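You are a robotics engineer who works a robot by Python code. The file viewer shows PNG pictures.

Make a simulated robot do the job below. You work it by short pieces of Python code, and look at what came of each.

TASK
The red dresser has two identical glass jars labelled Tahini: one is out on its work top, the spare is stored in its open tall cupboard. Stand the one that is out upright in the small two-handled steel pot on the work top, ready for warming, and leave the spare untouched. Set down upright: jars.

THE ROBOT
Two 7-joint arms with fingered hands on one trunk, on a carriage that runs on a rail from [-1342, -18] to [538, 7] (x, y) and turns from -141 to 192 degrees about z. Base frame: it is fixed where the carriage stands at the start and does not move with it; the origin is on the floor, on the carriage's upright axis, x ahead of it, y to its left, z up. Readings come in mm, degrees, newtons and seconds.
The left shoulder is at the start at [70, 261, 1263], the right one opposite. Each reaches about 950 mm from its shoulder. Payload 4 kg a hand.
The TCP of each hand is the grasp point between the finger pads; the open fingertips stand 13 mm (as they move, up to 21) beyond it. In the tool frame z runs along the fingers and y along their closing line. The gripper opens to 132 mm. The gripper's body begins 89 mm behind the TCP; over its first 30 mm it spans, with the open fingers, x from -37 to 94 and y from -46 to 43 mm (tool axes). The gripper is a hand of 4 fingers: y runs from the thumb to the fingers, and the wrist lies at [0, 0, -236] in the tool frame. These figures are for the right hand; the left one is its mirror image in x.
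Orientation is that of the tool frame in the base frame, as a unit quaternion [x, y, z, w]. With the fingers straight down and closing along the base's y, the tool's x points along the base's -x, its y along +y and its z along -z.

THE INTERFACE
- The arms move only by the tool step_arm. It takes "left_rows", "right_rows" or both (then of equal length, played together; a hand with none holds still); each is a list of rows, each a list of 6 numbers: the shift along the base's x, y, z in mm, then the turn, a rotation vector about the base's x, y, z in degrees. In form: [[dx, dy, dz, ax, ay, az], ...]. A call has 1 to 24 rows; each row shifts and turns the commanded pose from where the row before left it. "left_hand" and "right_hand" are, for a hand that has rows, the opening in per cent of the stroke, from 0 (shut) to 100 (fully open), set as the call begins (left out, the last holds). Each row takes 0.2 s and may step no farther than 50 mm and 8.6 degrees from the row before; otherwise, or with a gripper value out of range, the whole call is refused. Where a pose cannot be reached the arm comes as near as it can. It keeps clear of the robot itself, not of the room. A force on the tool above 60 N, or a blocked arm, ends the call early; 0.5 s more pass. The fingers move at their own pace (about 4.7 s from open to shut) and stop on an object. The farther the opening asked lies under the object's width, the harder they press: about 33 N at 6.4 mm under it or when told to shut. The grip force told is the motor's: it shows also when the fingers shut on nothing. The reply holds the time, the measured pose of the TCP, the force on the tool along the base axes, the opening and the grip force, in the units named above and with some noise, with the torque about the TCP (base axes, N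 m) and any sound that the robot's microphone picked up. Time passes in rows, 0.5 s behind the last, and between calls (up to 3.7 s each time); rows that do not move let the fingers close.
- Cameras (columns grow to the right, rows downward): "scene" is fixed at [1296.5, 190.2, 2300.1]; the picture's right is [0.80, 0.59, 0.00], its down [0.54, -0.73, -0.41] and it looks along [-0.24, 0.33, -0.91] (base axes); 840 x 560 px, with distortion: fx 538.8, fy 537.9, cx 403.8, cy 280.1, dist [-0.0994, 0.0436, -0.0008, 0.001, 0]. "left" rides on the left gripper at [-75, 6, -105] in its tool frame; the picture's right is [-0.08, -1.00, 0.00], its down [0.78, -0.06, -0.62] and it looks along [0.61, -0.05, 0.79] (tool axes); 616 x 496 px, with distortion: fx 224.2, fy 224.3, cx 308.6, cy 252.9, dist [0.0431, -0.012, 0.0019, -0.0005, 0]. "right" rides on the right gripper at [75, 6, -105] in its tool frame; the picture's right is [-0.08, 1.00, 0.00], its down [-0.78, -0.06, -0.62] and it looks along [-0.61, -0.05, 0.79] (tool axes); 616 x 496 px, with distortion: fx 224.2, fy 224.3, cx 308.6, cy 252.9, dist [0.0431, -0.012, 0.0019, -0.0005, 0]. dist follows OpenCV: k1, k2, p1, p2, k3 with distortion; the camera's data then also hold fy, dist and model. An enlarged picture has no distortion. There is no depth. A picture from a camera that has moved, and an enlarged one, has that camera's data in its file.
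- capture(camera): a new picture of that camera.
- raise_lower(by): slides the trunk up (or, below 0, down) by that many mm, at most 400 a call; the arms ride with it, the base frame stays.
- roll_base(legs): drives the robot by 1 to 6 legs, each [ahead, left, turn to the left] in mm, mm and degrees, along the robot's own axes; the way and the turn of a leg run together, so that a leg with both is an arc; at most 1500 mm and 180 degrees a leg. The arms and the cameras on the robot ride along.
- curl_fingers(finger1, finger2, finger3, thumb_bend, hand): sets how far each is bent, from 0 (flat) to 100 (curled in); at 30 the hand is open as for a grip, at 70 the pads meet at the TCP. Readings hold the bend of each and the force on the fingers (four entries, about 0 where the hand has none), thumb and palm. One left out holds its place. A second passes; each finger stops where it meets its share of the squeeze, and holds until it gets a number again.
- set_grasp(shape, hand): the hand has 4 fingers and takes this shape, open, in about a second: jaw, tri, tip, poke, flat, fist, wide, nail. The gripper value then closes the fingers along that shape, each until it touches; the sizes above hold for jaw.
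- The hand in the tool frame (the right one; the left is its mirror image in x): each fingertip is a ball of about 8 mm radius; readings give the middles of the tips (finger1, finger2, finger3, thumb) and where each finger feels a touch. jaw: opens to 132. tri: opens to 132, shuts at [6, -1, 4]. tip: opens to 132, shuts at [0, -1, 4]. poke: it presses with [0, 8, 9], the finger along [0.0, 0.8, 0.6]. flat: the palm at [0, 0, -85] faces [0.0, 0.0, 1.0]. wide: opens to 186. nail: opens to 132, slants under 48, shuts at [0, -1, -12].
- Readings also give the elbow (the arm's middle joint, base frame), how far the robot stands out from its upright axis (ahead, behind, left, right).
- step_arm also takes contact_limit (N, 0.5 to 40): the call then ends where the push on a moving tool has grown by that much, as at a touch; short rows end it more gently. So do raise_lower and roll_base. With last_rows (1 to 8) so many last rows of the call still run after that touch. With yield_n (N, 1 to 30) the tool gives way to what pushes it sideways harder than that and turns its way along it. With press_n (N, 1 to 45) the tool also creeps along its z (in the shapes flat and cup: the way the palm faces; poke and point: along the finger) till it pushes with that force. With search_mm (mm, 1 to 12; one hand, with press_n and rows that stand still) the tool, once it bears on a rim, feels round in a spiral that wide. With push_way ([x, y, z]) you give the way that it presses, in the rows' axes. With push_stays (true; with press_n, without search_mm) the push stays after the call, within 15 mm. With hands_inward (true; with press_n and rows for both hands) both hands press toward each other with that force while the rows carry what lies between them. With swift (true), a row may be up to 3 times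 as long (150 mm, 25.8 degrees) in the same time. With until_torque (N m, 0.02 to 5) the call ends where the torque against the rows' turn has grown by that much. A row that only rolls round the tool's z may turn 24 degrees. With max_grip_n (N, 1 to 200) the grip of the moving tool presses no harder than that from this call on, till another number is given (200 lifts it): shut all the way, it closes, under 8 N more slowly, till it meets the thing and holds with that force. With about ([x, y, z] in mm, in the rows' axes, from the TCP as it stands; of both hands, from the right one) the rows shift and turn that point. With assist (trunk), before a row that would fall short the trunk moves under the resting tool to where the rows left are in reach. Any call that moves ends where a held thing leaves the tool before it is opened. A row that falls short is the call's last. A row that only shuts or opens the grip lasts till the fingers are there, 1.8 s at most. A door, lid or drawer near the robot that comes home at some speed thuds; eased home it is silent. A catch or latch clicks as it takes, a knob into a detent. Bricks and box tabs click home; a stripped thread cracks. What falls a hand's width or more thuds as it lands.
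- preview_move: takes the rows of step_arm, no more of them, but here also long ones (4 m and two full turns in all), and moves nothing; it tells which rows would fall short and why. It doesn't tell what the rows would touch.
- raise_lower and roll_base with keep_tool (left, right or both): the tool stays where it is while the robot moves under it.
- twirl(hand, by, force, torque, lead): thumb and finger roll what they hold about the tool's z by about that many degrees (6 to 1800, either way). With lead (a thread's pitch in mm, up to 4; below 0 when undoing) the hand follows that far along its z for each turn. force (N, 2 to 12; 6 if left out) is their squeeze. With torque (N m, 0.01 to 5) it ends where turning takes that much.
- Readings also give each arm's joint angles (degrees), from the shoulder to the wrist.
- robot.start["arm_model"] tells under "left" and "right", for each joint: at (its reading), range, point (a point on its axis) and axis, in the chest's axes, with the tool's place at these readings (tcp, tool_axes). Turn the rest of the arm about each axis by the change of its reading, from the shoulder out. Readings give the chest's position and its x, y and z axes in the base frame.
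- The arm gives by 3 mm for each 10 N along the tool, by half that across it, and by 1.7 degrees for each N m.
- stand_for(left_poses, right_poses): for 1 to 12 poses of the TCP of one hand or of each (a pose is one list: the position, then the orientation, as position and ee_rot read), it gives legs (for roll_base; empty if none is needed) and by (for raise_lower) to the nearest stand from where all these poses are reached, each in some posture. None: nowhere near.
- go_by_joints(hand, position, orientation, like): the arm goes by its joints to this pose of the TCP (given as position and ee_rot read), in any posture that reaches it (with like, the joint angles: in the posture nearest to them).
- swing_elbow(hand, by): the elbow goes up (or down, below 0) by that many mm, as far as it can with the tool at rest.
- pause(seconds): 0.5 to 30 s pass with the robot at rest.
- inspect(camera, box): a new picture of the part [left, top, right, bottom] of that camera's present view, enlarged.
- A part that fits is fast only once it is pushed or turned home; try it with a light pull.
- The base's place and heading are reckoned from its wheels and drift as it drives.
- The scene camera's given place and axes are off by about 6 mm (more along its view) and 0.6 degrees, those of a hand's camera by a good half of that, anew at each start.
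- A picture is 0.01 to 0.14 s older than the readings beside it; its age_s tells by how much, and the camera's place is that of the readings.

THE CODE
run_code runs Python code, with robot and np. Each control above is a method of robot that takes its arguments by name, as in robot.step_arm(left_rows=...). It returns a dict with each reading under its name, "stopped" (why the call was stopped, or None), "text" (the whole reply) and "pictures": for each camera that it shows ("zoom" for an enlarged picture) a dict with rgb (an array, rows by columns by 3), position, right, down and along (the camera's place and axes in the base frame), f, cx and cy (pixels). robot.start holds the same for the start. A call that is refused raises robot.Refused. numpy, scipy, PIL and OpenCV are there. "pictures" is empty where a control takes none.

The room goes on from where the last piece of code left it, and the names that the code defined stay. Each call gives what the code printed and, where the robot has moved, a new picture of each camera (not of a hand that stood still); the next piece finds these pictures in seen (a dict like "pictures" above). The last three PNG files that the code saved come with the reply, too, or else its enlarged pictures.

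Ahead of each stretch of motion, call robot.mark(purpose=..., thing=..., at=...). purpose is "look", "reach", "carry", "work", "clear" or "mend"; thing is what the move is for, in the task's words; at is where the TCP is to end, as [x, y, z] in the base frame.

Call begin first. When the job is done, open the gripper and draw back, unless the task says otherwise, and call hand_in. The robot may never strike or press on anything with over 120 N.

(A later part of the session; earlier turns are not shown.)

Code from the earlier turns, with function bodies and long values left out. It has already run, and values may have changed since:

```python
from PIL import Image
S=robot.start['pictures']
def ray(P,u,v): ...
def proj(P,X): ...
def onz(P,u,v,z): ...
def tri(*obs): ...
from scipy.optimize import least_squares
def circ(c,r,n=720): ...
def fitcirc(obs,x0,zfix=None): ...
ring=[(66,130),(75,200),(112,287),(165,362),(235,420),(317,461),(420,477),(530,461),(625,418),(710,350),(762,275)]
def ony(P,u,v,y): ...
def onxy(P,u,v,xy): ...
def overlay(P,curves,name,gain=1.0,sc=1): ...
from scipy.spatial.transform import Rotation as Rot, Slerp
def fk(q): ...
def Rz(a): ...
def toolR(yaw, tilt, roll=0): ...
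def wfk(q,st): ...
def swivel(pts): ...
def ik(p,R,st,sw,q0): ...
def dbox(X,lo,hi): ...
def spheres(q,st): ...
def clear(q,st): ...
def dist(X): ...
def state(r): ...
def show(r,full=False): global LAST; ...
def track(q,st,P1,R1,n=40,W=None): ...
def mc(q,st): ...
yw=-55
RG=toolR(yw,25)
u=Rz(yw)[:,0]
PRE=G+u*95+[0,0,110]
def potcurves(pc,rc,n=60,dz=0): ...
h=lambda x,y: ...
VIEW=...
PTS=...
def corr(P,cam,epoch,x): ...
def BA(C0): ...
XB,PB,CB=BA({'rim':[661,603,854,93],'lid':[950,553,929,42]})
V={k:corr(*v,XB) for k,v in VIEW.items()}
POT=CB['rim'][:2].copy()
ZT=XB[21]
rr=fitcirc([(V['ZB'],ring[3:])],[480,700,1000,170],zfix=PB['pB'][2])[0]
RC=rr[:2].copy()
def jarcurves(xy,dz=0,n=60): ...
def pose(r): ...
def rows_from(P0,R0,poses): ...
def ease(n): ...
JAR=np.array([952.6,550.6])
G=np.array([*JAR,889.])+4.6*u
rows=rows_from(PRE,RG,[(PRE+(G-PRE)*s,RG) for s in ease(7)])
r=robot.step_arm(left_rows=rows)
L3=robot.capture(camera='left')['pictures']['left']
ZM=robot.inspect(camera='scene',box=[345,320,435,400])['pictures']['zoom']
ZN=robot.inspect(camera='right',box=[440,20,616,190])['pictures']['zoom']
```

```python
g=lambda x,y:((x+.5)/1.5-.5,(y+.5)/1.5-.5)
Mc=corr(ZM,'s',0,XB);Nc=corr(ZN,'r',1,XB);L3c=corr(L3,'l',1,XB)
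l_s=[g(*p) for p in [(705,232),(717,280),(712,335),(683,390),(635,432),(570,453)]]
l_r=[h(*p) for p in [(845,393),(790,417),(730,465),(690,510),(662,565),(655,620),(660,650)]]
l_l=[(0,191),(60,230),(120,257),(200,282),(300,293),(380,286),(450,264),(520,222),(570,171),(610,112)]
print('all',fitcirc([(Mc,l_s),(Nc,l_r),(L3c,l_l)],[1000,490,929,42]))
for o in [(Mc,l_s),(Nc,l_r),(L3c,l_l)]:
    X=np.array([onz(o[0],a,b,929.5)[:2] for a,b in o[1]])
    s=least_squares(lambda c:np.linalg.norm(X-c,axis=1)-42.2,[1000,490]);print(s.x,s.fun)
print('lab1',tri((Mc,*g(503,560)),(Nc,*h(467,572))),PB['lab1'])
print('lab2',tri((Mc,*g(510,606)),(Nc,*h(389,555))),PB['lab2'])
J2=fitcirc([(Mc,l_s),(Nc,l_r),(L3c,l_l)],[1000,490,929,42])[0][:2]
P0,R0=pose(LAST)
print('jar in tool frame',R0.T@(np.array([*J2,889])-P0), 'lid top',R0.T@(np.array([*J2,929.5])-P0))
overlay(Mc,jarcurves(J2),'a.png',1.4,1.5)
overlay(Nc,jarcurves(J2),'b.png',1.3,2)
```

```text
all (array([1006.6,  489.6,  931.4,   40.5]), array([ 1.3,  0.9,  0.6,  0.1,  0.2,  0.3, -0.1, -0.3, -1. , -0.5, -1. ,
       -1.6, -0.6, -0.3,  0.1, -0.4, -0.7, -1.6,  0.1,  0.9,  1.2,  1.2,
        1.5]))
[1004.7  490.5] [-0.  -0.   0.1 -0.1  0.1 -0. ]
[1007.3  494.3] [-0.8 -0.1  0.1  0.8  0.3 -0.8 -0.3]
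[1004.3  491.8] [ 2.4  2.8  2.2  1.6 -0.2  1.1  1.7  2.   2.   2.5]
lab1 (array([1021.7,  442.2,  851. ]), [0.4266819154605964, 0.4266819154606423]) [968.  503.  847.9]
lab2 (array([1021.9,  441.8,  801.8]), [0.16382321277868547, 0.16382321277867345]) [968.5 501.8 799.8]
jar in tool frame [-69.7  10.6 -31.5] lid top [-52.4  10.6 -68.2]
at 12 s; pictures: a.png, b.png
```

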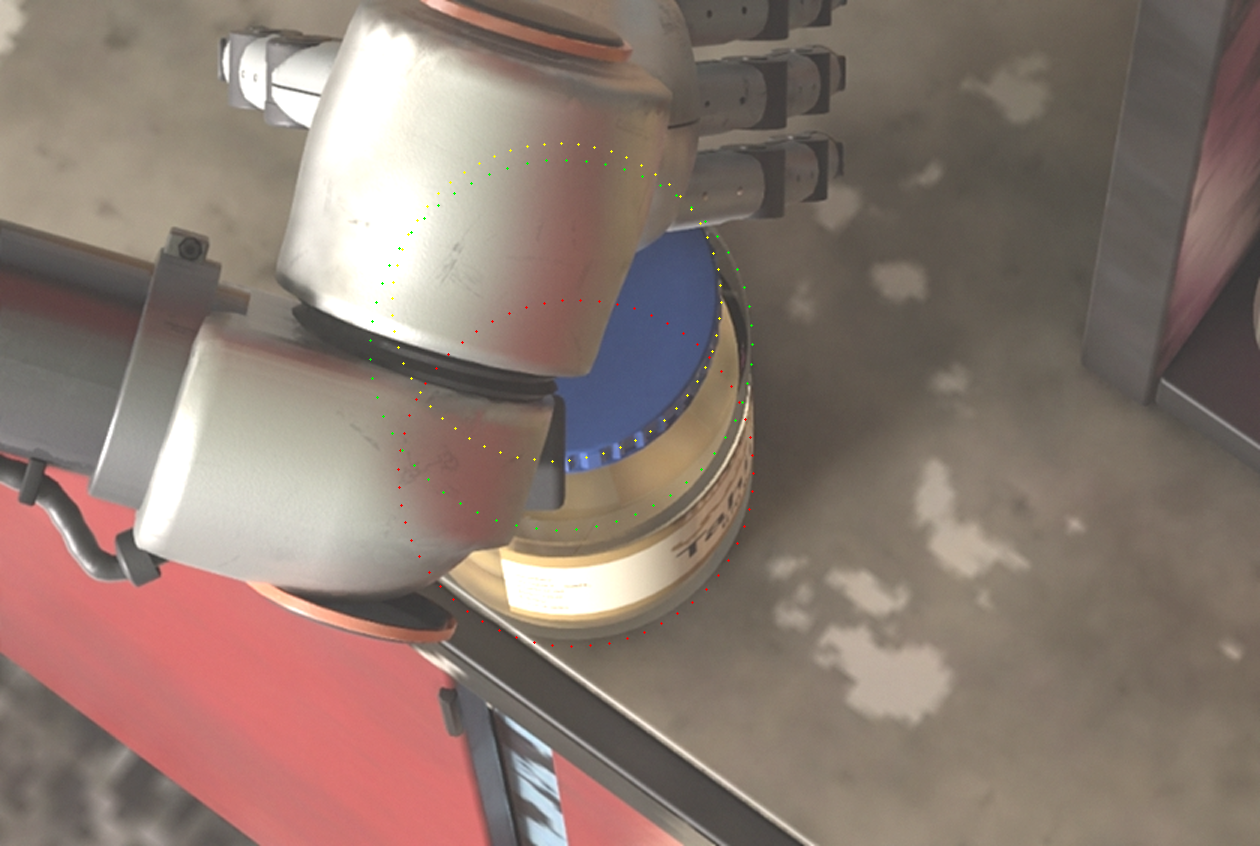

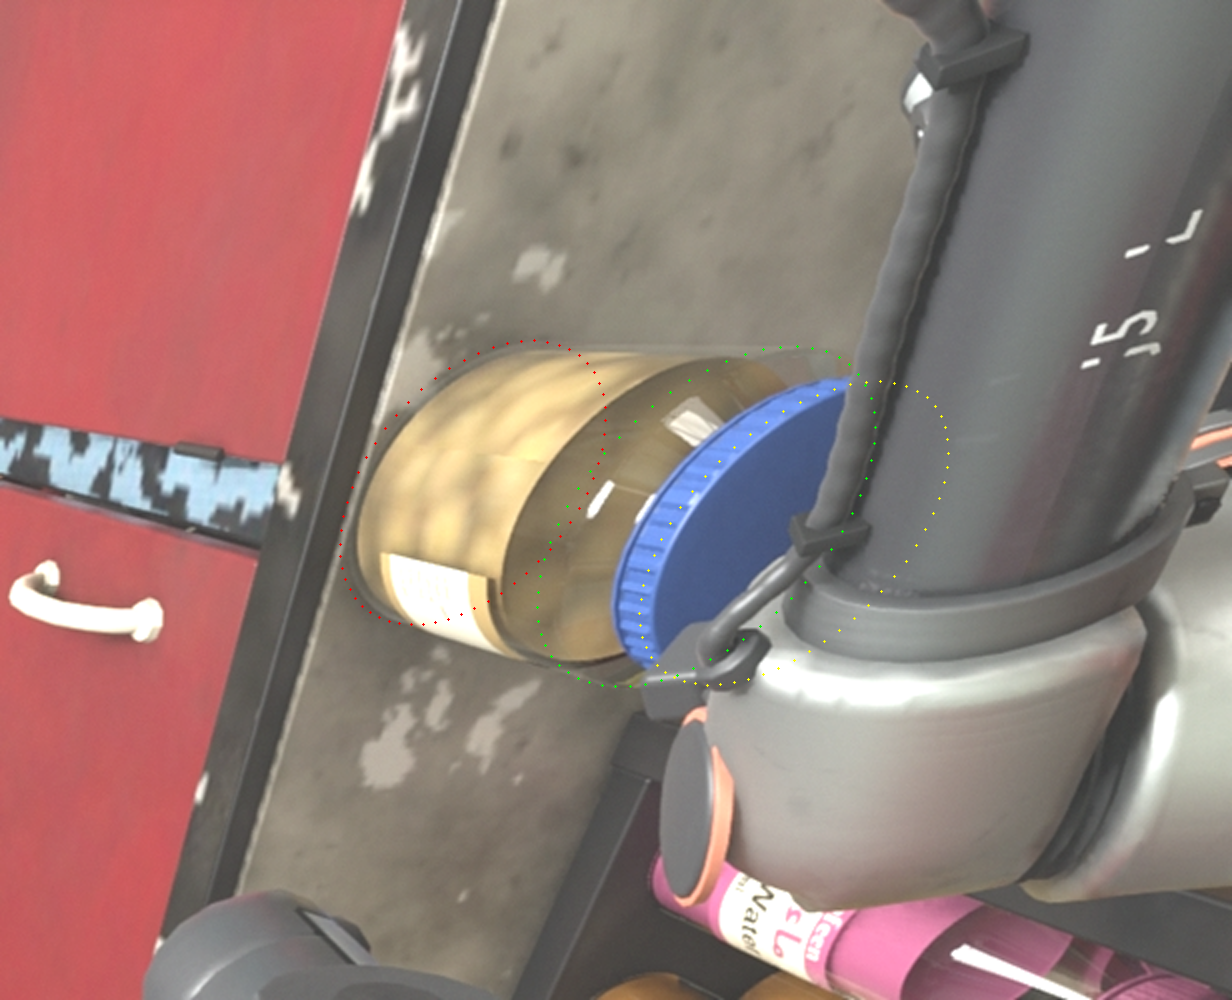

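```python
def ontoolx(P,uu,vv,x,P0,R0):
    o,d=ray(P,uu,vv);o=R0.T@(o-P0);d=R0.T@d;return o+d*(x-o[0])/d[0]
Ps,Rs=pose(robot.start);Lc=corr(S['left'],'l',1,XB)
for n,uv,x in [('PIP',(104,244),-34),('DIP',(133,194),-33),('tPIP',(458,305),-12),('tDIP',(449,256),-11),('f inner a',(165,275),-25),('f inner b',(182,330),-25),('f inner c',(192,370),-25),('t inner a',(415,310),-3),('t inner b',(398,365),-3),('t inner c',(385,410),-3)]:
    print(n,ontoolx(Lc,*uv,x,Ps,Rs),ontoolx(S['left'],*uv,x,Ps,Rs))
JAR=np.array([1005.8,491.2])
G2=np.array([*JAR,889.5])+4.6*u+RG[:,1]*0.8
print(G,G2,G2-G)
stA=state(LAST);q=np.array(LAST['left_joint angles'])
TGT=POT+22.5*(POT-RC)/np.linalg.norm(POT-RC);print(TGT)
for Pn,Rn in [(G2,RG),(G2+[0,20,110],RG),(np.array([*TGT,1003]),toolR(-40,25)),(np.array([*TGT,892]),toolR(-40,25))]:
    qs=track(q,stA,Pn,Rn,10);q=qs[-1]
    print('     ',Pn,q,round(swivel(wfk(q,stA)[2])),wfk(q,stA)[2][3],min(mc(x,stA) for x in qs))
```

```text
PIP [-34.   57.1 -51.7] [-34.   58.7 -53.6]
DIP [-33.   69.5 -18.2] [-33.   71.2 -20.2]
tPIP [-12.  -56.2 -48.5] [-12.  -55.2 -49.5]
tDIP [-11.  -69.3 -17.1] [-11.  -68.4 -17.7]
f inner a [-25.   43.1 -53.6] [-25.   44.7 -55.4]
f inner b [-25.   30.5 -71.6] [-25.   32.  -73.3]
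f inner c [-25.   24.5 -80.6] [-25.   26.  -82.3]
t inner a [ -3.  -44.9 -44.6] [ -3.  -43.8 -45.7]
t inner b [ -3.  -30.5 -67.2] [ -3.  -29.3 -68.6]
t inner c [ -3.  -22.6 -79.8] [ -3.  -21.4 -81.2]
[955.2 546.8 889. ] [1009.1  487.9  889.5] [ 53.9 -58.9   0.5]
[682.4 587.2]
      [1009.1  487.9  889.5] [ 44.6   0.9  27.4  27.8 -42.9 -80.7  27.2] -37 [ 777.1  284.5 1218.4] (52, 'fi', 'tall')
      [1009.1  507.9  999.5] [ 43.8  -2.2  29.3  51.1 -45.7 -96.4  12.9] -31 [ 773.9  265.  1214. ] (39, 'fi', 'tall')
      [ 682.4  587.2 1003. ] [  13.8   -6.2   48.1  105.7  -41.5 -107.2  -10.2] -19 [ 605.2  247.6 1106.9] (24, 'wr', 'upper')
      [682.4 587.2 892. ] [ 10.1  -7.6  49.7  90.6 -37.6 -91.8   0.3] -19 [ 581.4  239.6 1100.9] (30, 'wr', 'upper')
at 12 s; pictures: none, as the robot has not moved
```

```python
n_=RG[:,1];D=G2-G;du=D@u;dn=D@n_;print(du,dn)
fu=[0,.08,.33,.66,.9,.99,1];fn=[.35,.9,1,1,1,1,1];fz=[10,22,27,27,19,7,0]
poses=[(G+u*du*a+n_*dn*b+np.array([0,0,c+D[2]*a]),RG) for a,b,c in zip(fu,fn,fz)]
rows=rows_from(G,RG,poses)
pv=robot.preview_move(left_rows=rows)['text'];print(pv)
if pv.startswith('every row'):
    robot.mark(purpose='mend',thing='Tahini jar, now nearer the front of the work top',at=G2.round().tolist())
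    r=robot.step_arm(left_rows=rows);show(r)
    CP,CR=G2.copy(),RG.copy()
    ZM=robot.inspect(camera='scene',box=[345,320,435,400])['pictures']['zoom']
    ZN=robot.inspect(camera='right',box=[440,20,616,190])['pictures']['zoom']
    L4=robot.capture(camera='left')['pictures']['left']
    overlay(corr(L4,'l',1,XB),jarcurves(JAR),'c.png',1.3,1.5)
    overlay(corr(ZM,'s',0,XB),jarcurves(JAR),'a.png',1.4,1)
    overlay(corr(ZN,'r',1,XB),jarcurves(JAR),'b.png',1.3,1.5)
```

```text
79.17189784464172 10.30844843692214
every row is in reach
left fingertips at the last pose, as now bent (base frame): [[1080.0, 515.0, 876.0], [1068.0, 532.0, 886.0], [1056.0, 549.0, 895.0], [946.0, 446.0, 886.0]]
stopped None t 14.4
  left_position [1009.5, 487.9, 889.4]
  left_ee_rot [0.45, 0.866, 0.101, -0.193]
  left_ft_force [-0.5, 0.9, 0.3]
  left_torque [0.0, -0.03, 0.01]
  left_finger_gap 131.7
  left_grip_force 0.1
  left_finger forces [0.0, 0.0, 0.0, 0.0, 0.0, 0.0]
  left_fingertips [[-23.1, 73.9, 4.7], [0.5, 73.8, 4.8], [22.7, 74.5, 4.9], [-0.5, -75.6, 4.3]]
  left_joint angles [44.2, 0.8, 27.0, 28.7, -42.6, -81.3, 27.1]
  left_elbow [776.6, 282.8, 1216.3]
  chest position [424.6, 4.7, 1464.0]
 * left joints allow a turn about the tool's z of [200.0, -140.0]
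  swivel -36 {'sh': (183, 'rack'), 'ua': (202, 'rack'), 'el': (227, 'door'), 'fa': (201, 'tall'), 'wr': (133, 'tall'), 'fl': (111, 'tall'), 'fi': (53, 'tall'), 'cam': (155, 'top')}
at 14 s; pictures: scene, left, c.png, a.png, b.png
```

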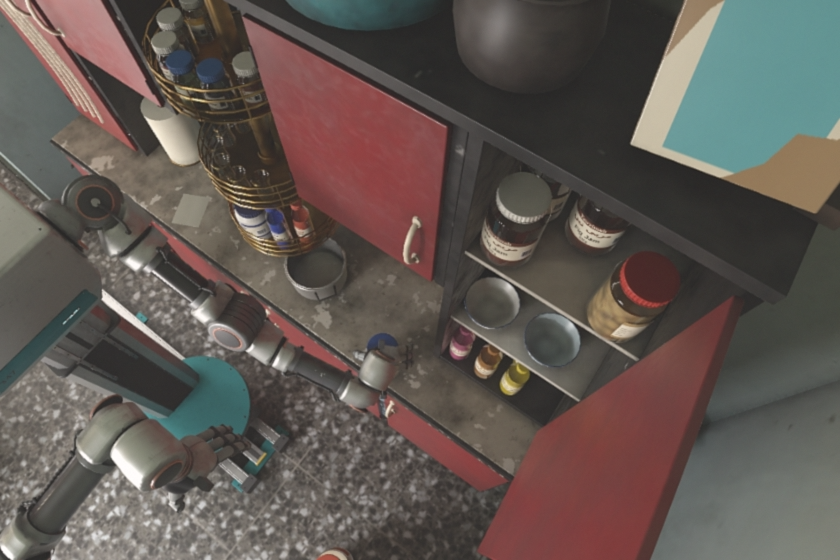

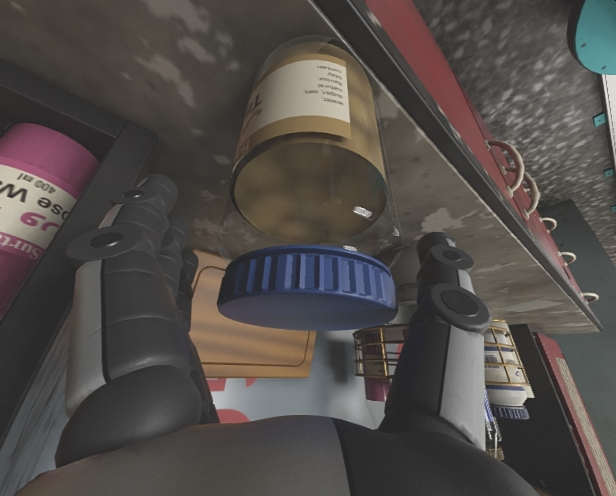

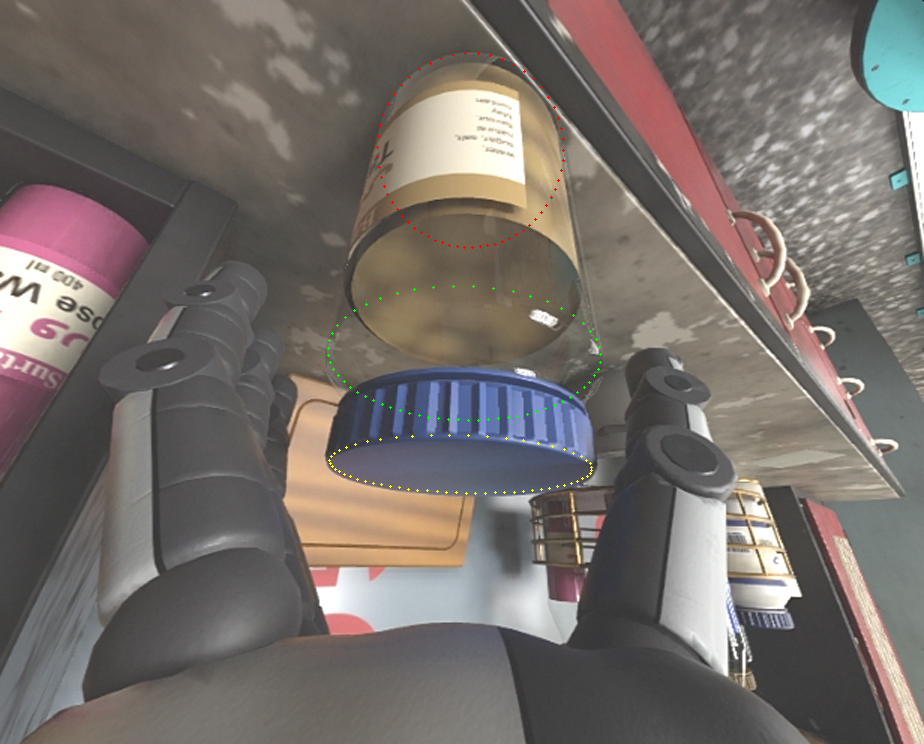

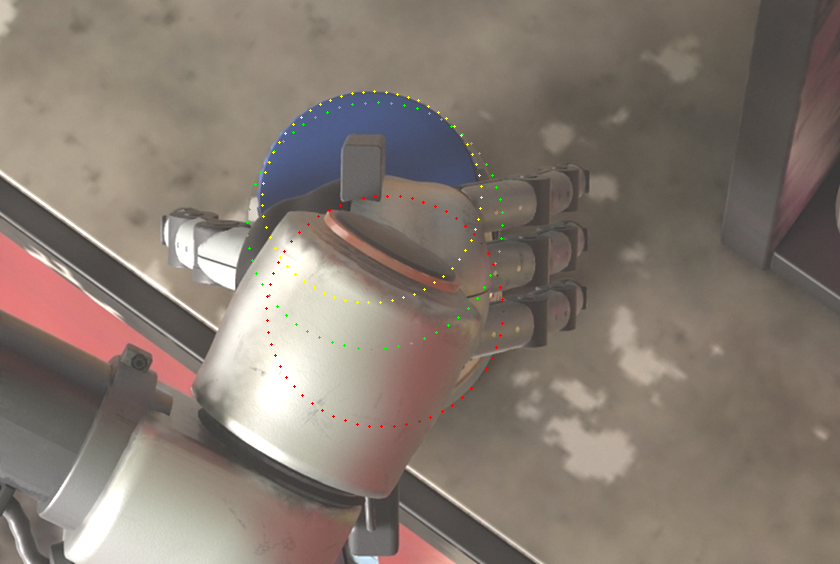

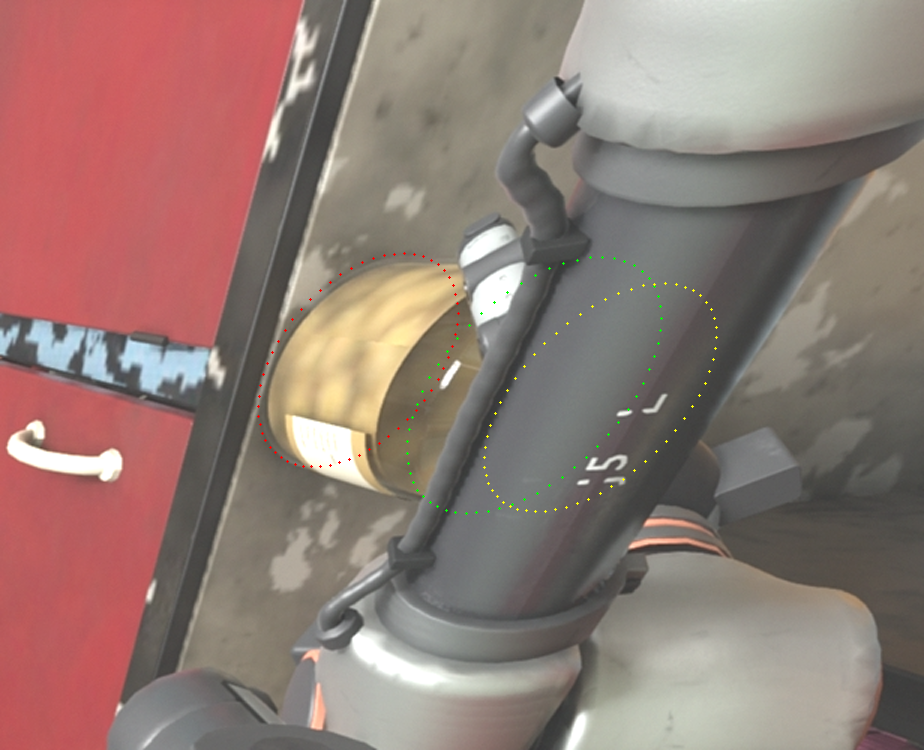

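```python
P0,R0=pose(LAST)
X,e=tri((corr(ZM,'s',0,XB),363,137),(corr(ZN,'r',1,XB),*g(790,462)));print('box on the wrist, tool frame',R0.T@(X-P0),e)
robot.mark(purpose='reach',thing='Tahini jar on the work top',at=G2.round().tolist())
r=robot.step_arm(left_rows=[[0]*6],left_hand=0);show(r)
L5=robot.capture(camera='left')['pictures']['left']
overlay(corr(L5,'l',1,XB),jarcurves(JAR),'c.png',1.5,2)
```

```text
box on the wrist, tool frame [  55.2   -0.1 -126.7] [0.6349056095993981, 0.634905609599527]
stopped None t 17.3
  left_position [1009.1, 487.7, 889.0]
  left_ee_rot [0.449, 0.867, 0.1, -0.192]
  left_ft_force [-1.7, -1.1, 0.3]
  left_torque [-0.03, -0.08, -0.02]
  left_finger_gap 84.9
  left_grip_force 33.0
  left_finger forces [10.5, 10.7, 11.4, 0.0, 34.6, 0.0]
  left_fingertips [[-23.0, 47.5, 5.3], [0.4, 53.6, 4.9], [22.8, 49.6, 4.6], [-0.1, -56.1, 4.6]]
  left_joint angles [44.0, 0.7, 27.1, 29.0, -42.6, -81.2, 27.1]
  left_elbow [777.2, 283.5, 1214.4]
  chest position [424.5, 4.7, 1464.0]
 * left_mean force [-0.35, 0.04, 0.11]
 * left_touch [[-21.3, 44.4, 5.3], [-0.6, 48.0, 5.2], [21.2, 44.9, 4.2], [0.6, -50.3, 2.1]]
 * left joints allow a turn about the tool's z of [200.0, -140.0]
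  swivel -36 {'sh': (183, 'rack'), 'ua': (202, 'rack'), 'el': (227, 'door'), 'fa': (202, 'tall'), 'wr': (133, 'tall'), 'fl': (111, 'tall'), 'fi': (54, 'tall'), 'cam': (154, 'top')}
at 17 s; pictures: scene, left, c.png
```

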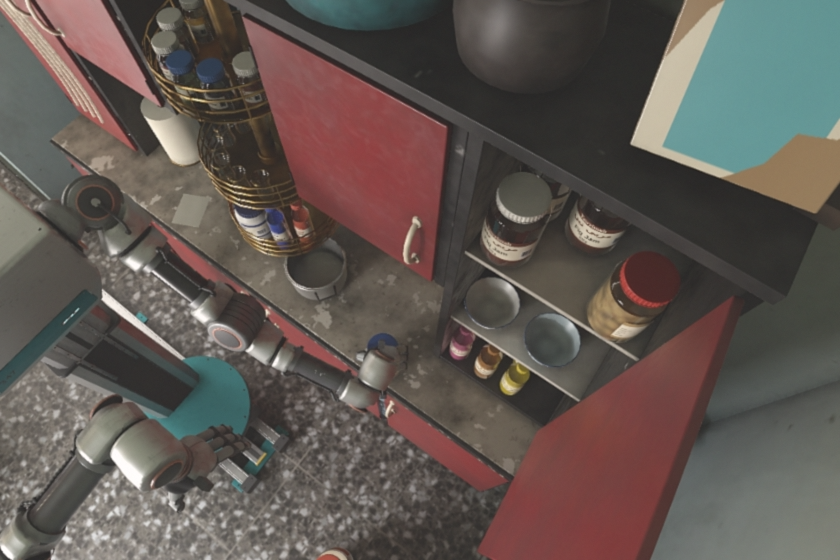

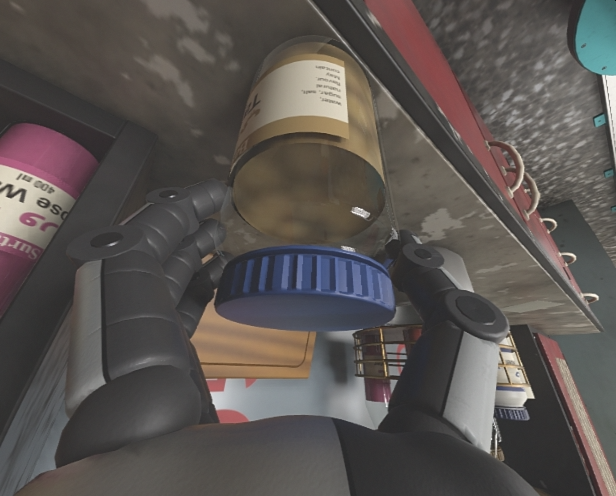

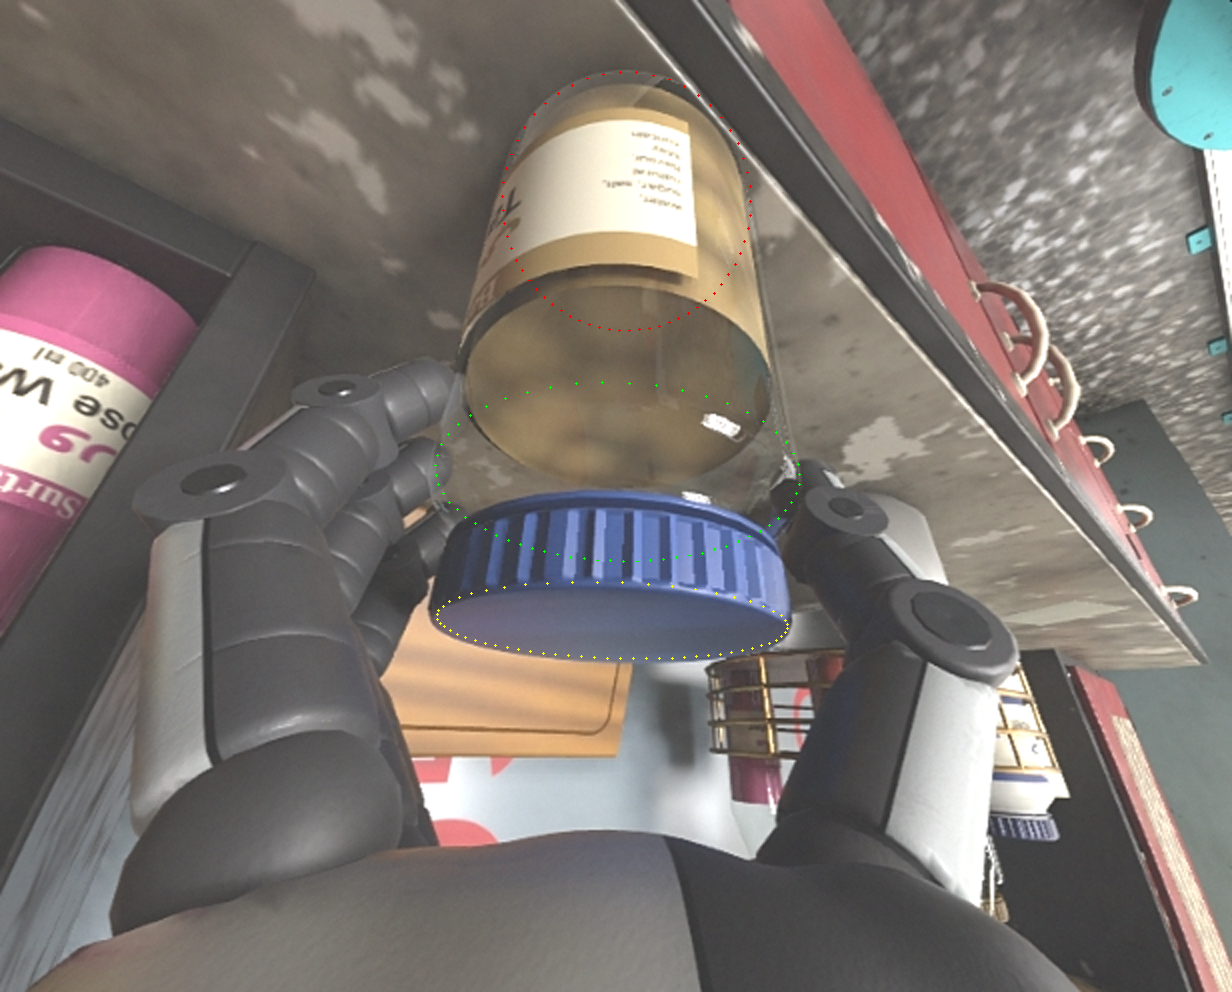

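```python
JT=np.array([0.5,-1.2,4.0])   # a point of the jar's axis in the tool frame
w=np.array([*((POT-RC)/np.linalg.norm(POT-RC)),0])
YP=-42;RP=toolR(YP,25)
SET=np.array([*TGT,0])-RP@JT;SET[2]=892
HOV=SET+w*25;HOV[2]=1010
N=14;t=np.linspace(0,1,N+1)[1:]
sm=lambda x:(lambda y:y*y*(3-2*y))(np.clip(x,0,1))
poses=[]
for ti in t:
    a=sm((ti-0.12)/0.88);b=sm(ti/0.52)
    P=CP+(HOV-CP)*np.array([a,a,b]);poses.append((P,toolR(yw+(YP-yw)*a,25)))
q=np.array(LAST['left_joint angles']);stA=state(LAST)
for P,R in poses:
    q=track(q,stA,P,R,3)[-1];print(P,q,mc(q,stA))
rows=rows_from(CP,CR,poses)
pv=robot.preview_move(left_rows=rows)['text'];print(pv)
if pv.startswith('every row'):
    robot.mark(purpose='carry',thing='Tahini jar into the small steel pot',at=SET.round().tolist())
    r=robot.step_arm(left_rows=rows+[[0]*6]*0);show(r)
    CP,CR=poses[-1]
    ZM=robot.inspect(camera='scene',box=[265,220,375,320])['pictures']['zoom']
    L6=robot.capture(camera='left')['pictures']['left']
    P0,R0=pose(LAST);JN=(P0+R0@JT)[:2];dz=P0[2]-889.2
    def potcurves(n=80):
        return [(circ((*POT,859),94,n),(0,255,255)),(circ((*POT,859),87,n),(0,255,255))]+[(circ((*RC,z),170,2*n),(255,0,255)) for z in (871,963)]
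    overlay(corr(L6,'l',1,XB),jarcurves(JN,dz)+potcurves(),'c.png',1.5,2)
    overlay(corr(ZM,'s',0,XB),jarcurves(JN,dz)+potcurves(),'a.png',1.4,1.5)
```

```text
[1009.1  487.9  895.7] [ 44.1   0.5  27.2  30.1 -42.7 -82.1  26.2] (52, 'fi', 'tall')
[1008.5  488.1  911.8] [ 43.1  -0.6  27.8  35.4 -43.2 -85.1  23.6] (53, 'fi', 'tall')
[999.4 490.7 934. ] [ 41.   -2.4  28.8  44.2 -44.1 -89.5  19.6] (57, 'fi', 'tall')
[981.  496.  958.7] [ 38.4  -4.1  29.8  54.3 -45.1 -94.3  14.9] (69, 'fi', 'tall')
[955.1 503.5 981.9] [ 35.7  -5.5  30.8  64.2 -46.2 -98.7  10.2] (85, 'fi', 'tall')
[ 923.7  512.6 1000.1] [  32.9   -6.5   32.    73.1  -47.  -102.3    5.9] (103, 'wr', 'handle')
[ 888.8  522.7 1009.5] [  29.8   -7.    33.4   80.7  -47.4 -104.7    2.3] (88, 'wr', 'door')
[ 852.2  533.3 1010. ] [  26.5   -7.3   35.2   86.8  -47.1 -105.8   -0.4] (77, 'wr', 'door')
[ 815.9  543.8 1010. ] [  23.4   -7.4   37.3   92.2  -46.5 -106.6   -2.9] (67, 'wr', 'door')
[ 781.9  553.7 1010. ] [  20.7   -7.4   39.4   96.7  -45.7 -107.2   -5.2] (57, 'wr', 'upper')
[ 752.1  562.3 1010. ] [  18.4   -7.2   41.5  100.3  -44.7 -107.6   -7. ] (48, 'wr', 'upper')
[ 728.4  569.2 1010. ] [  16.6   -7.    43.2  102.9  -43.8 -107.9   -8.4] (40, 'wr', 'upper')
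[ 712.7  573.7 1010. ] [  15.5   -6.9   44.5  104.5  -43.1 -108.1   -9.3] (35, 'wr', 'upper')
[ 707.1  575.3 1010. ] [  15.1   -6.8   45.   105.1  -42.8 -108.1   -9.7] (33, 'wr', 'upper')
every row is in reach
left fingertips at the last pose, as now bent (base frame): [[753.0, 599.0, 996.0], [741.0, 616.0, 1006.0], [724.0, 628.0, 1016.0], [668.0, 535.0, 1007.0]]
stopped None t 21.2
  left_position [706.1, 575.7, 1009.6]
  left_ee_rot [0.351, 0.912, 0.075, -0.201]
  left_ft_force [-0.8, 0.2, -10.0]
  left_torque [0.0, -0.03, 0.01]
  left_finger_gap 83.8
  left_grip_force 33.1
  left_finger forces [11.2, 11.7, 12.1, 0.1, 34.9, 0.1]
  left_fingertips [[-23.0, 47.5, 5.3], [0.4, 53.6, 4.9], [22.8, 49.6, 4.6], [-0.1, -56.1, 4.6]]
  left_joint angles [17.9, -9.0, 48.7, 105.1, -46.2, -105.4, -13.1]
  left_elbow [631.9, 230.7, 1115.3]
  chest position [426.9, 6.4, 1463.7]
 * left_touch [[-20.4, 44.1, 6.0], [0.2, 49.4, 5.5], [20.7, 45.3, 4.1], [-0.1, -50.2, 2.5]]
 * left joints allow a turn about the tool's z of [170.0, -50.0]
  swivel -25 {'sh': (181, 'rack'), 'ua': (211, 'rack'), 'el': (233, 'rack'), 'fa': (78, 'upper'), 'wr': (32, 'upper'), 'fl': (46, 'upper'), 'fi': (59, 'rack'), 'cam': (164, 'rack')}
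at 21 s; pictures: scene, left, c.png, a.png
```

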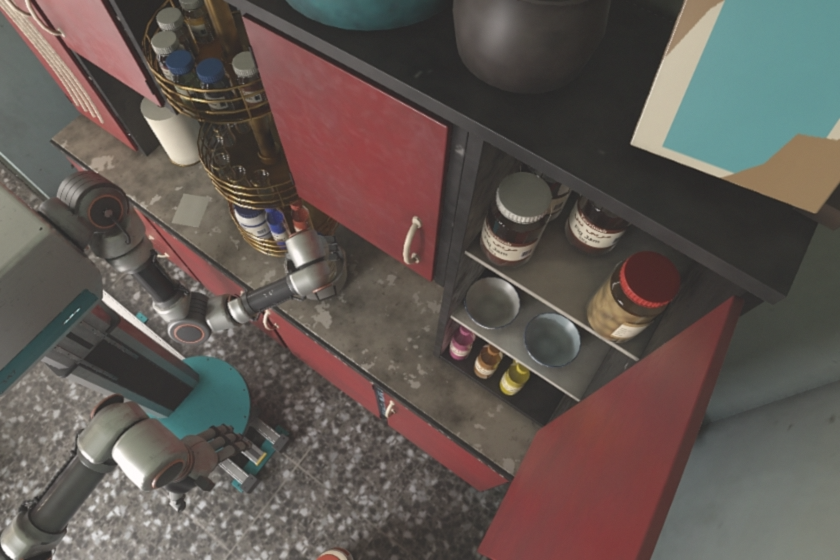

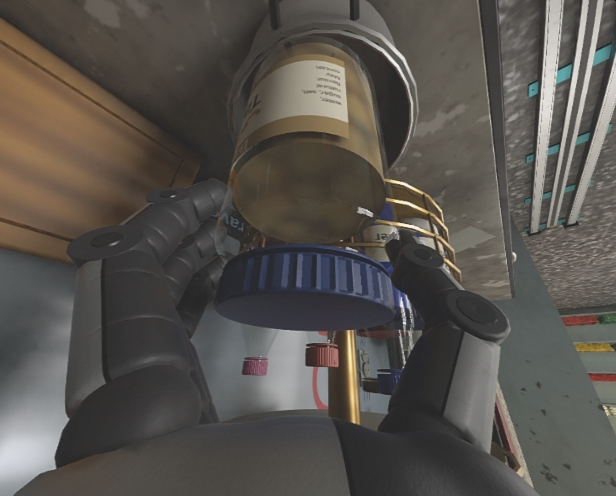

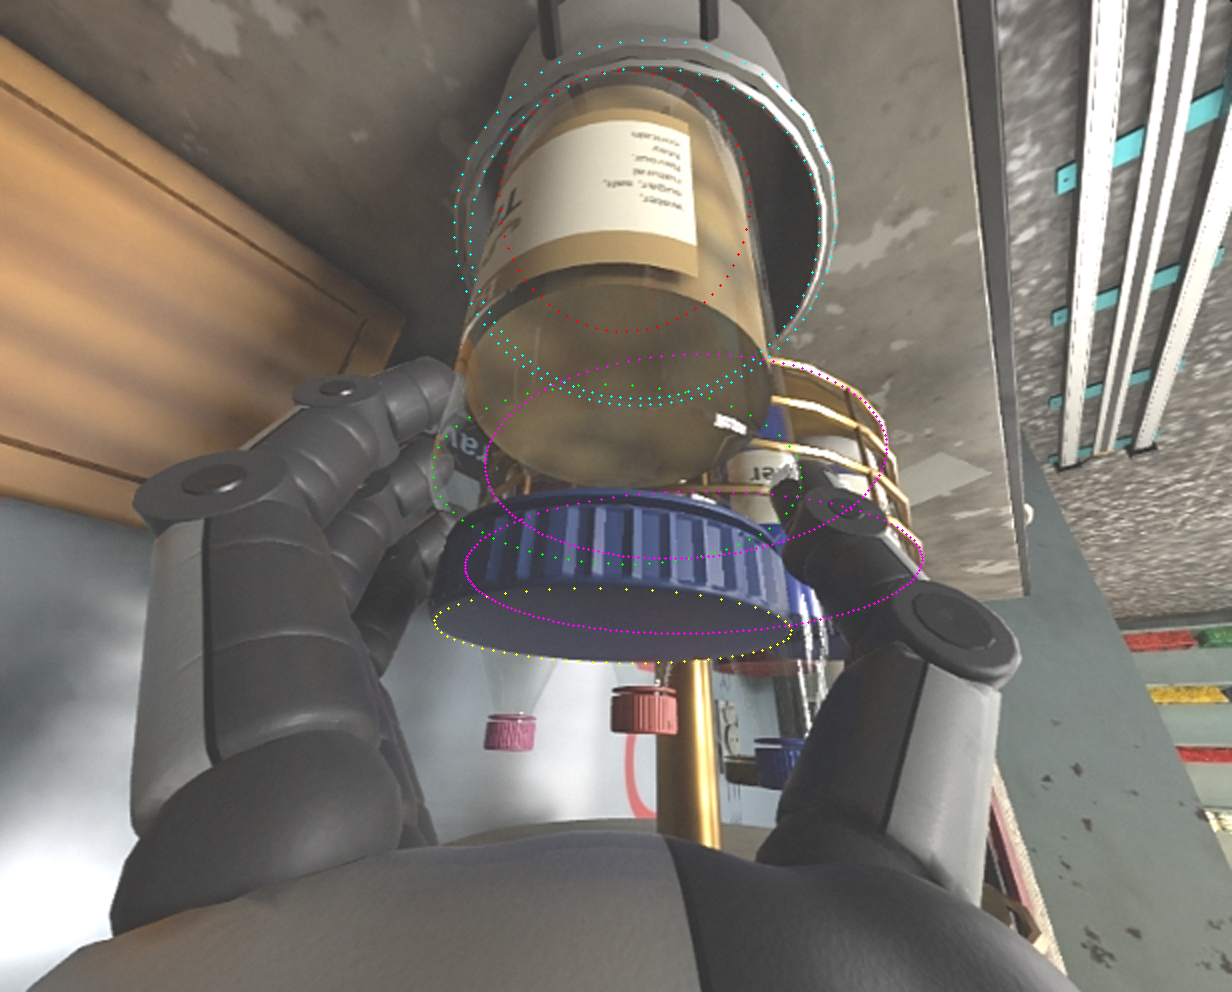

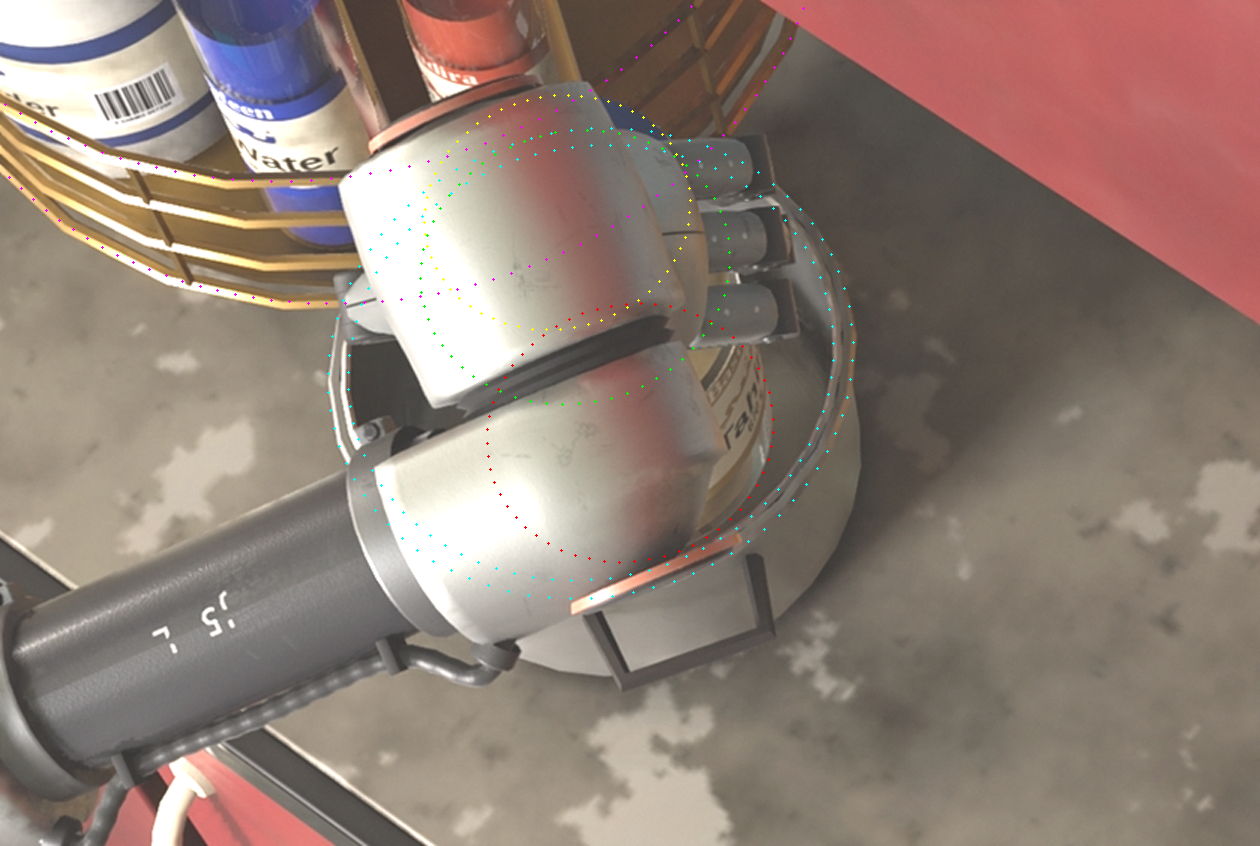

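```python
TGT=POT+23*w[:2]
SET=np.array([*TGT,0])-RP@JT;SET[2]=892
fa=[.2,.6,.9,1,1,1,1,1,1,1];zz=[1009,1005,998,986,969,950,932,917,908,904]
poses=[(np.array([*(CP+(SET-CP)*a)[:2],z]),RP) for a,z in zip(fa,zz)]
rows=rows_from(CP,CR,poses)
pv=robot.preview_move(left_rows=rows)['text'];print(pv)
if pv.startswith('every row'):
    robot.mark(purpose='carry',thing='Tahini jar into the small steel pot',at=SET.round().tolist())
    r=robot.step_arm(left_rows=rows);show(r)
    CP,CR=poses[-1]
def views():
    global ZM,L6
    ZM=robot.inspect(camera='scene',box=[265,220,375,320])['pictures']['zoom']
    L6=robot.capture(camera='left')['pictures']['left']
    P0,R0=pose(LAST);JN=(P0+R0@JT)[:2];dz=P0[2]-889.7
    overlay(corr(L6,'l',1,XB),jarcurves(JN,dz)+potcurves(),'c.png',1.5,2)
    overlay(corr(ZM,'s',0,XB),jarcurves(JN,dz)+potcurves(),'a.png',1.4,1.5)
views()
```

```text
every row is in reach
left fingertips at the last pose, as now bent (base frame): [[731.0, 610.0, 890.0], [719.0, 627.0, 900.0], [702.0, 639.0, 910.0], [646.0, 546.0, 901.0]]
stopped None t 23.5
  left_position [684.5, 586.4, 903.4]
  left_ee_rot [0.351, 0.911, 0.076, -0.202]
  left_ft_force [0.0, -0.5, -10.8]
  left_torque [-0.01, -0.06, -0.01]
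  left_finger_gap 83.8
  left_grip_force 33.0
  left_finger forces [11.1, 11.7, 12.1, 0.0, 34.7, 0.0]
  left_fingertips [[-23.0, 47.5, 5.3], [0.4, 53.6, 4.9], [22.8, 49.6, 4.6], [-0.1, -56.1, 4.6]]
  left_joint angles [12.3, -9.7, 52.5, 93.0, -40.4, -90.9, -5.0]
  left_elbow [593.1, 227.7, 1102.2]
  chest position [426.9, 6.4, 1463.7]
 * left_touch [[-20.1, 44.0, 5.2], [-0.1, 47.8, 4.8], [21.3, 45.2, 4.3], [-0.2, -50.1, 2.8]]
 * left joints allow a turn about the tool's z of [260.0, -20.0]
  swivel -23 {'sh': (181, 'rack'), 'ua': (212, 'rack'), 'el': (226, 'rack'), 'fa': (152, 'upper'), 'wr': (94, 'rack'), 'fl': (52, 'rack'), 'fi': (36, 'rack'), 'cam': (140, 'rack')}
at 24 s; pictures: scene, left, c.png, a.png
```

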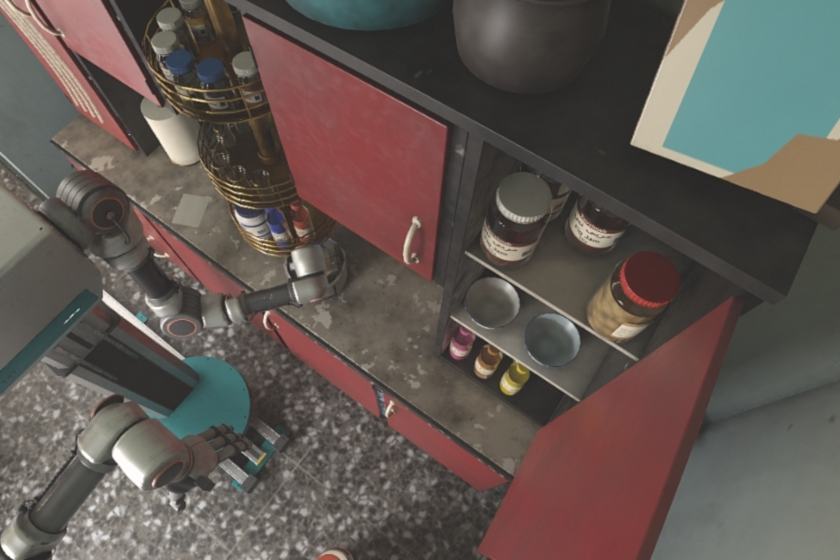

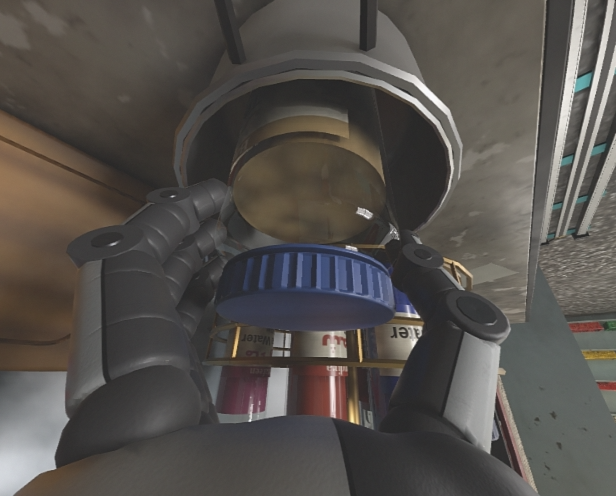

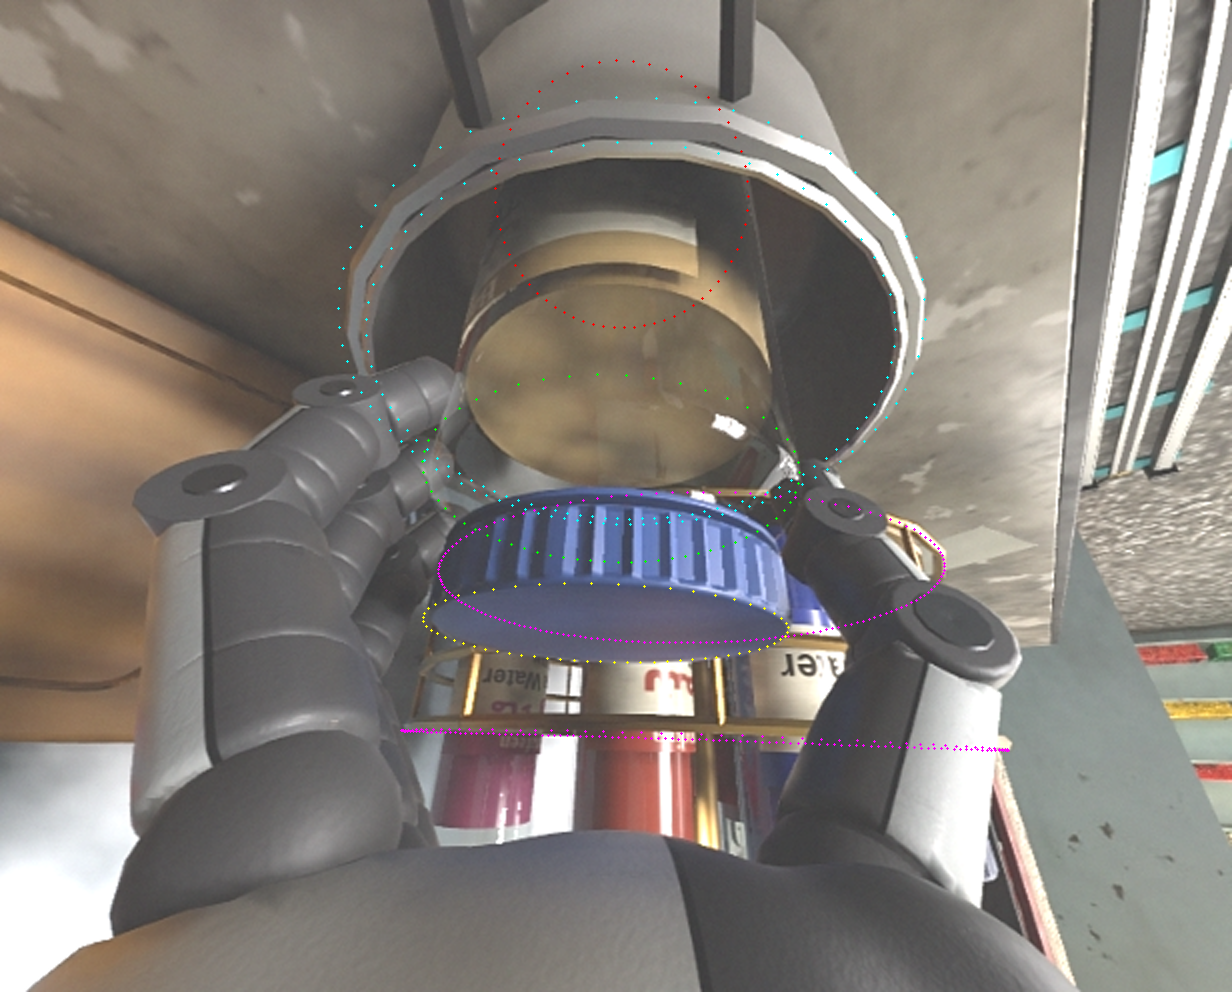

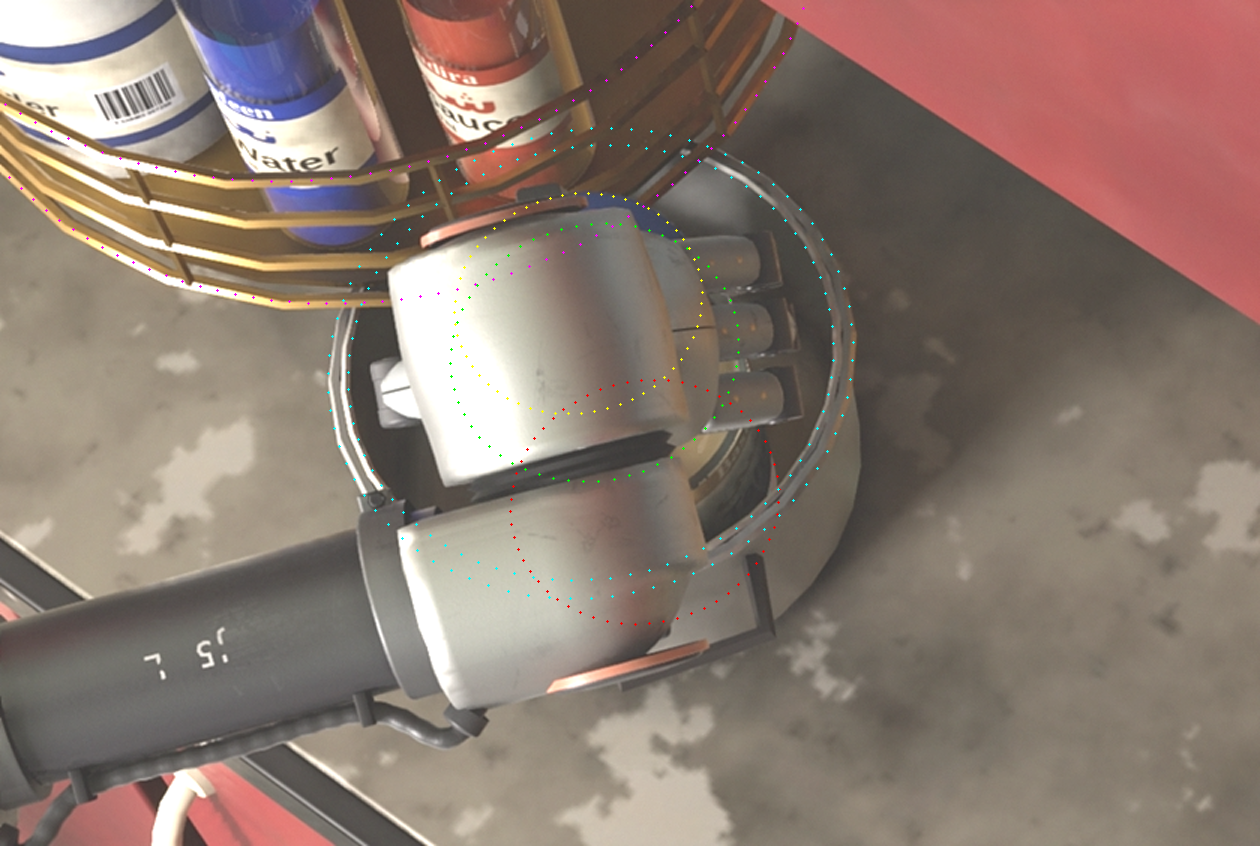

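```python
rows=[[-0.7*w[0],-0.7*w[1],-3.5,0,0,0]]*2+[[0,0,-2,0,0,0]]*7
r=robot.step_arm(left_rows=rows,contact_limit=8);show(r)
views()
```

```text
stopped stopped in row 7 (left hand): the force on the tool changed by as much as was asked; the commanded pose now lies on the row's line, as far along as the tool got t 25.4
  left_position [684.3, 587.1, 893.9]
  left_ee_rot [0.352, 0.911, 0.078, -0.199]
  left_ft_force [0.4, -0.5, -9.5]
  left_torque [0.07, -0.07, -0.04]
  left_finger_gap 83.7
  left_grip_force 33.2
  left_finger forces [11.3, 11.6, 12.2, 0.1, 34.9, 0.1]
  left_fingertips [[-23.0, 47.5, 5.3], [0.4, 53.6, 4.9], [22.8, 49.6, 4.6], [-0.1, -56.1, 4.6]]
  left_joint angles [12.0, -9.6, 52.6, 91.7, -40.1, -89.4, -4.1]
  left_elbow [593.1, 227.5, 1103.7]
  chest position [426.9, 6.2, 1463.6]
 * left_touch [[-21.0, 44.3, 5.6], [0.1, 47.0, 4.7], [20.6, 44.7, 4.0], [0.3, -50.5, 2.1]]
 * left joints allow a turn about the tool's z of [260.0, -30.0]
 * stopped in row 7 (left hand) the force on the tool changed by as much as was asked; the commanded pose now lies on the row's line, as far along as the tool got
  swivel -22 {'sh': (181, 'rack'), 'ua': (212, 'rack'), 'el': (225, 'rack'), 'fa': (160, 'upper'), 'wr': (94, 'rack'), 'fl': (52, 'rack'), 'fi': (36, 'rack'), 'cam': (140, 'rack')}
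at 25 s; pictures: scene, left, c.png, a.png
```

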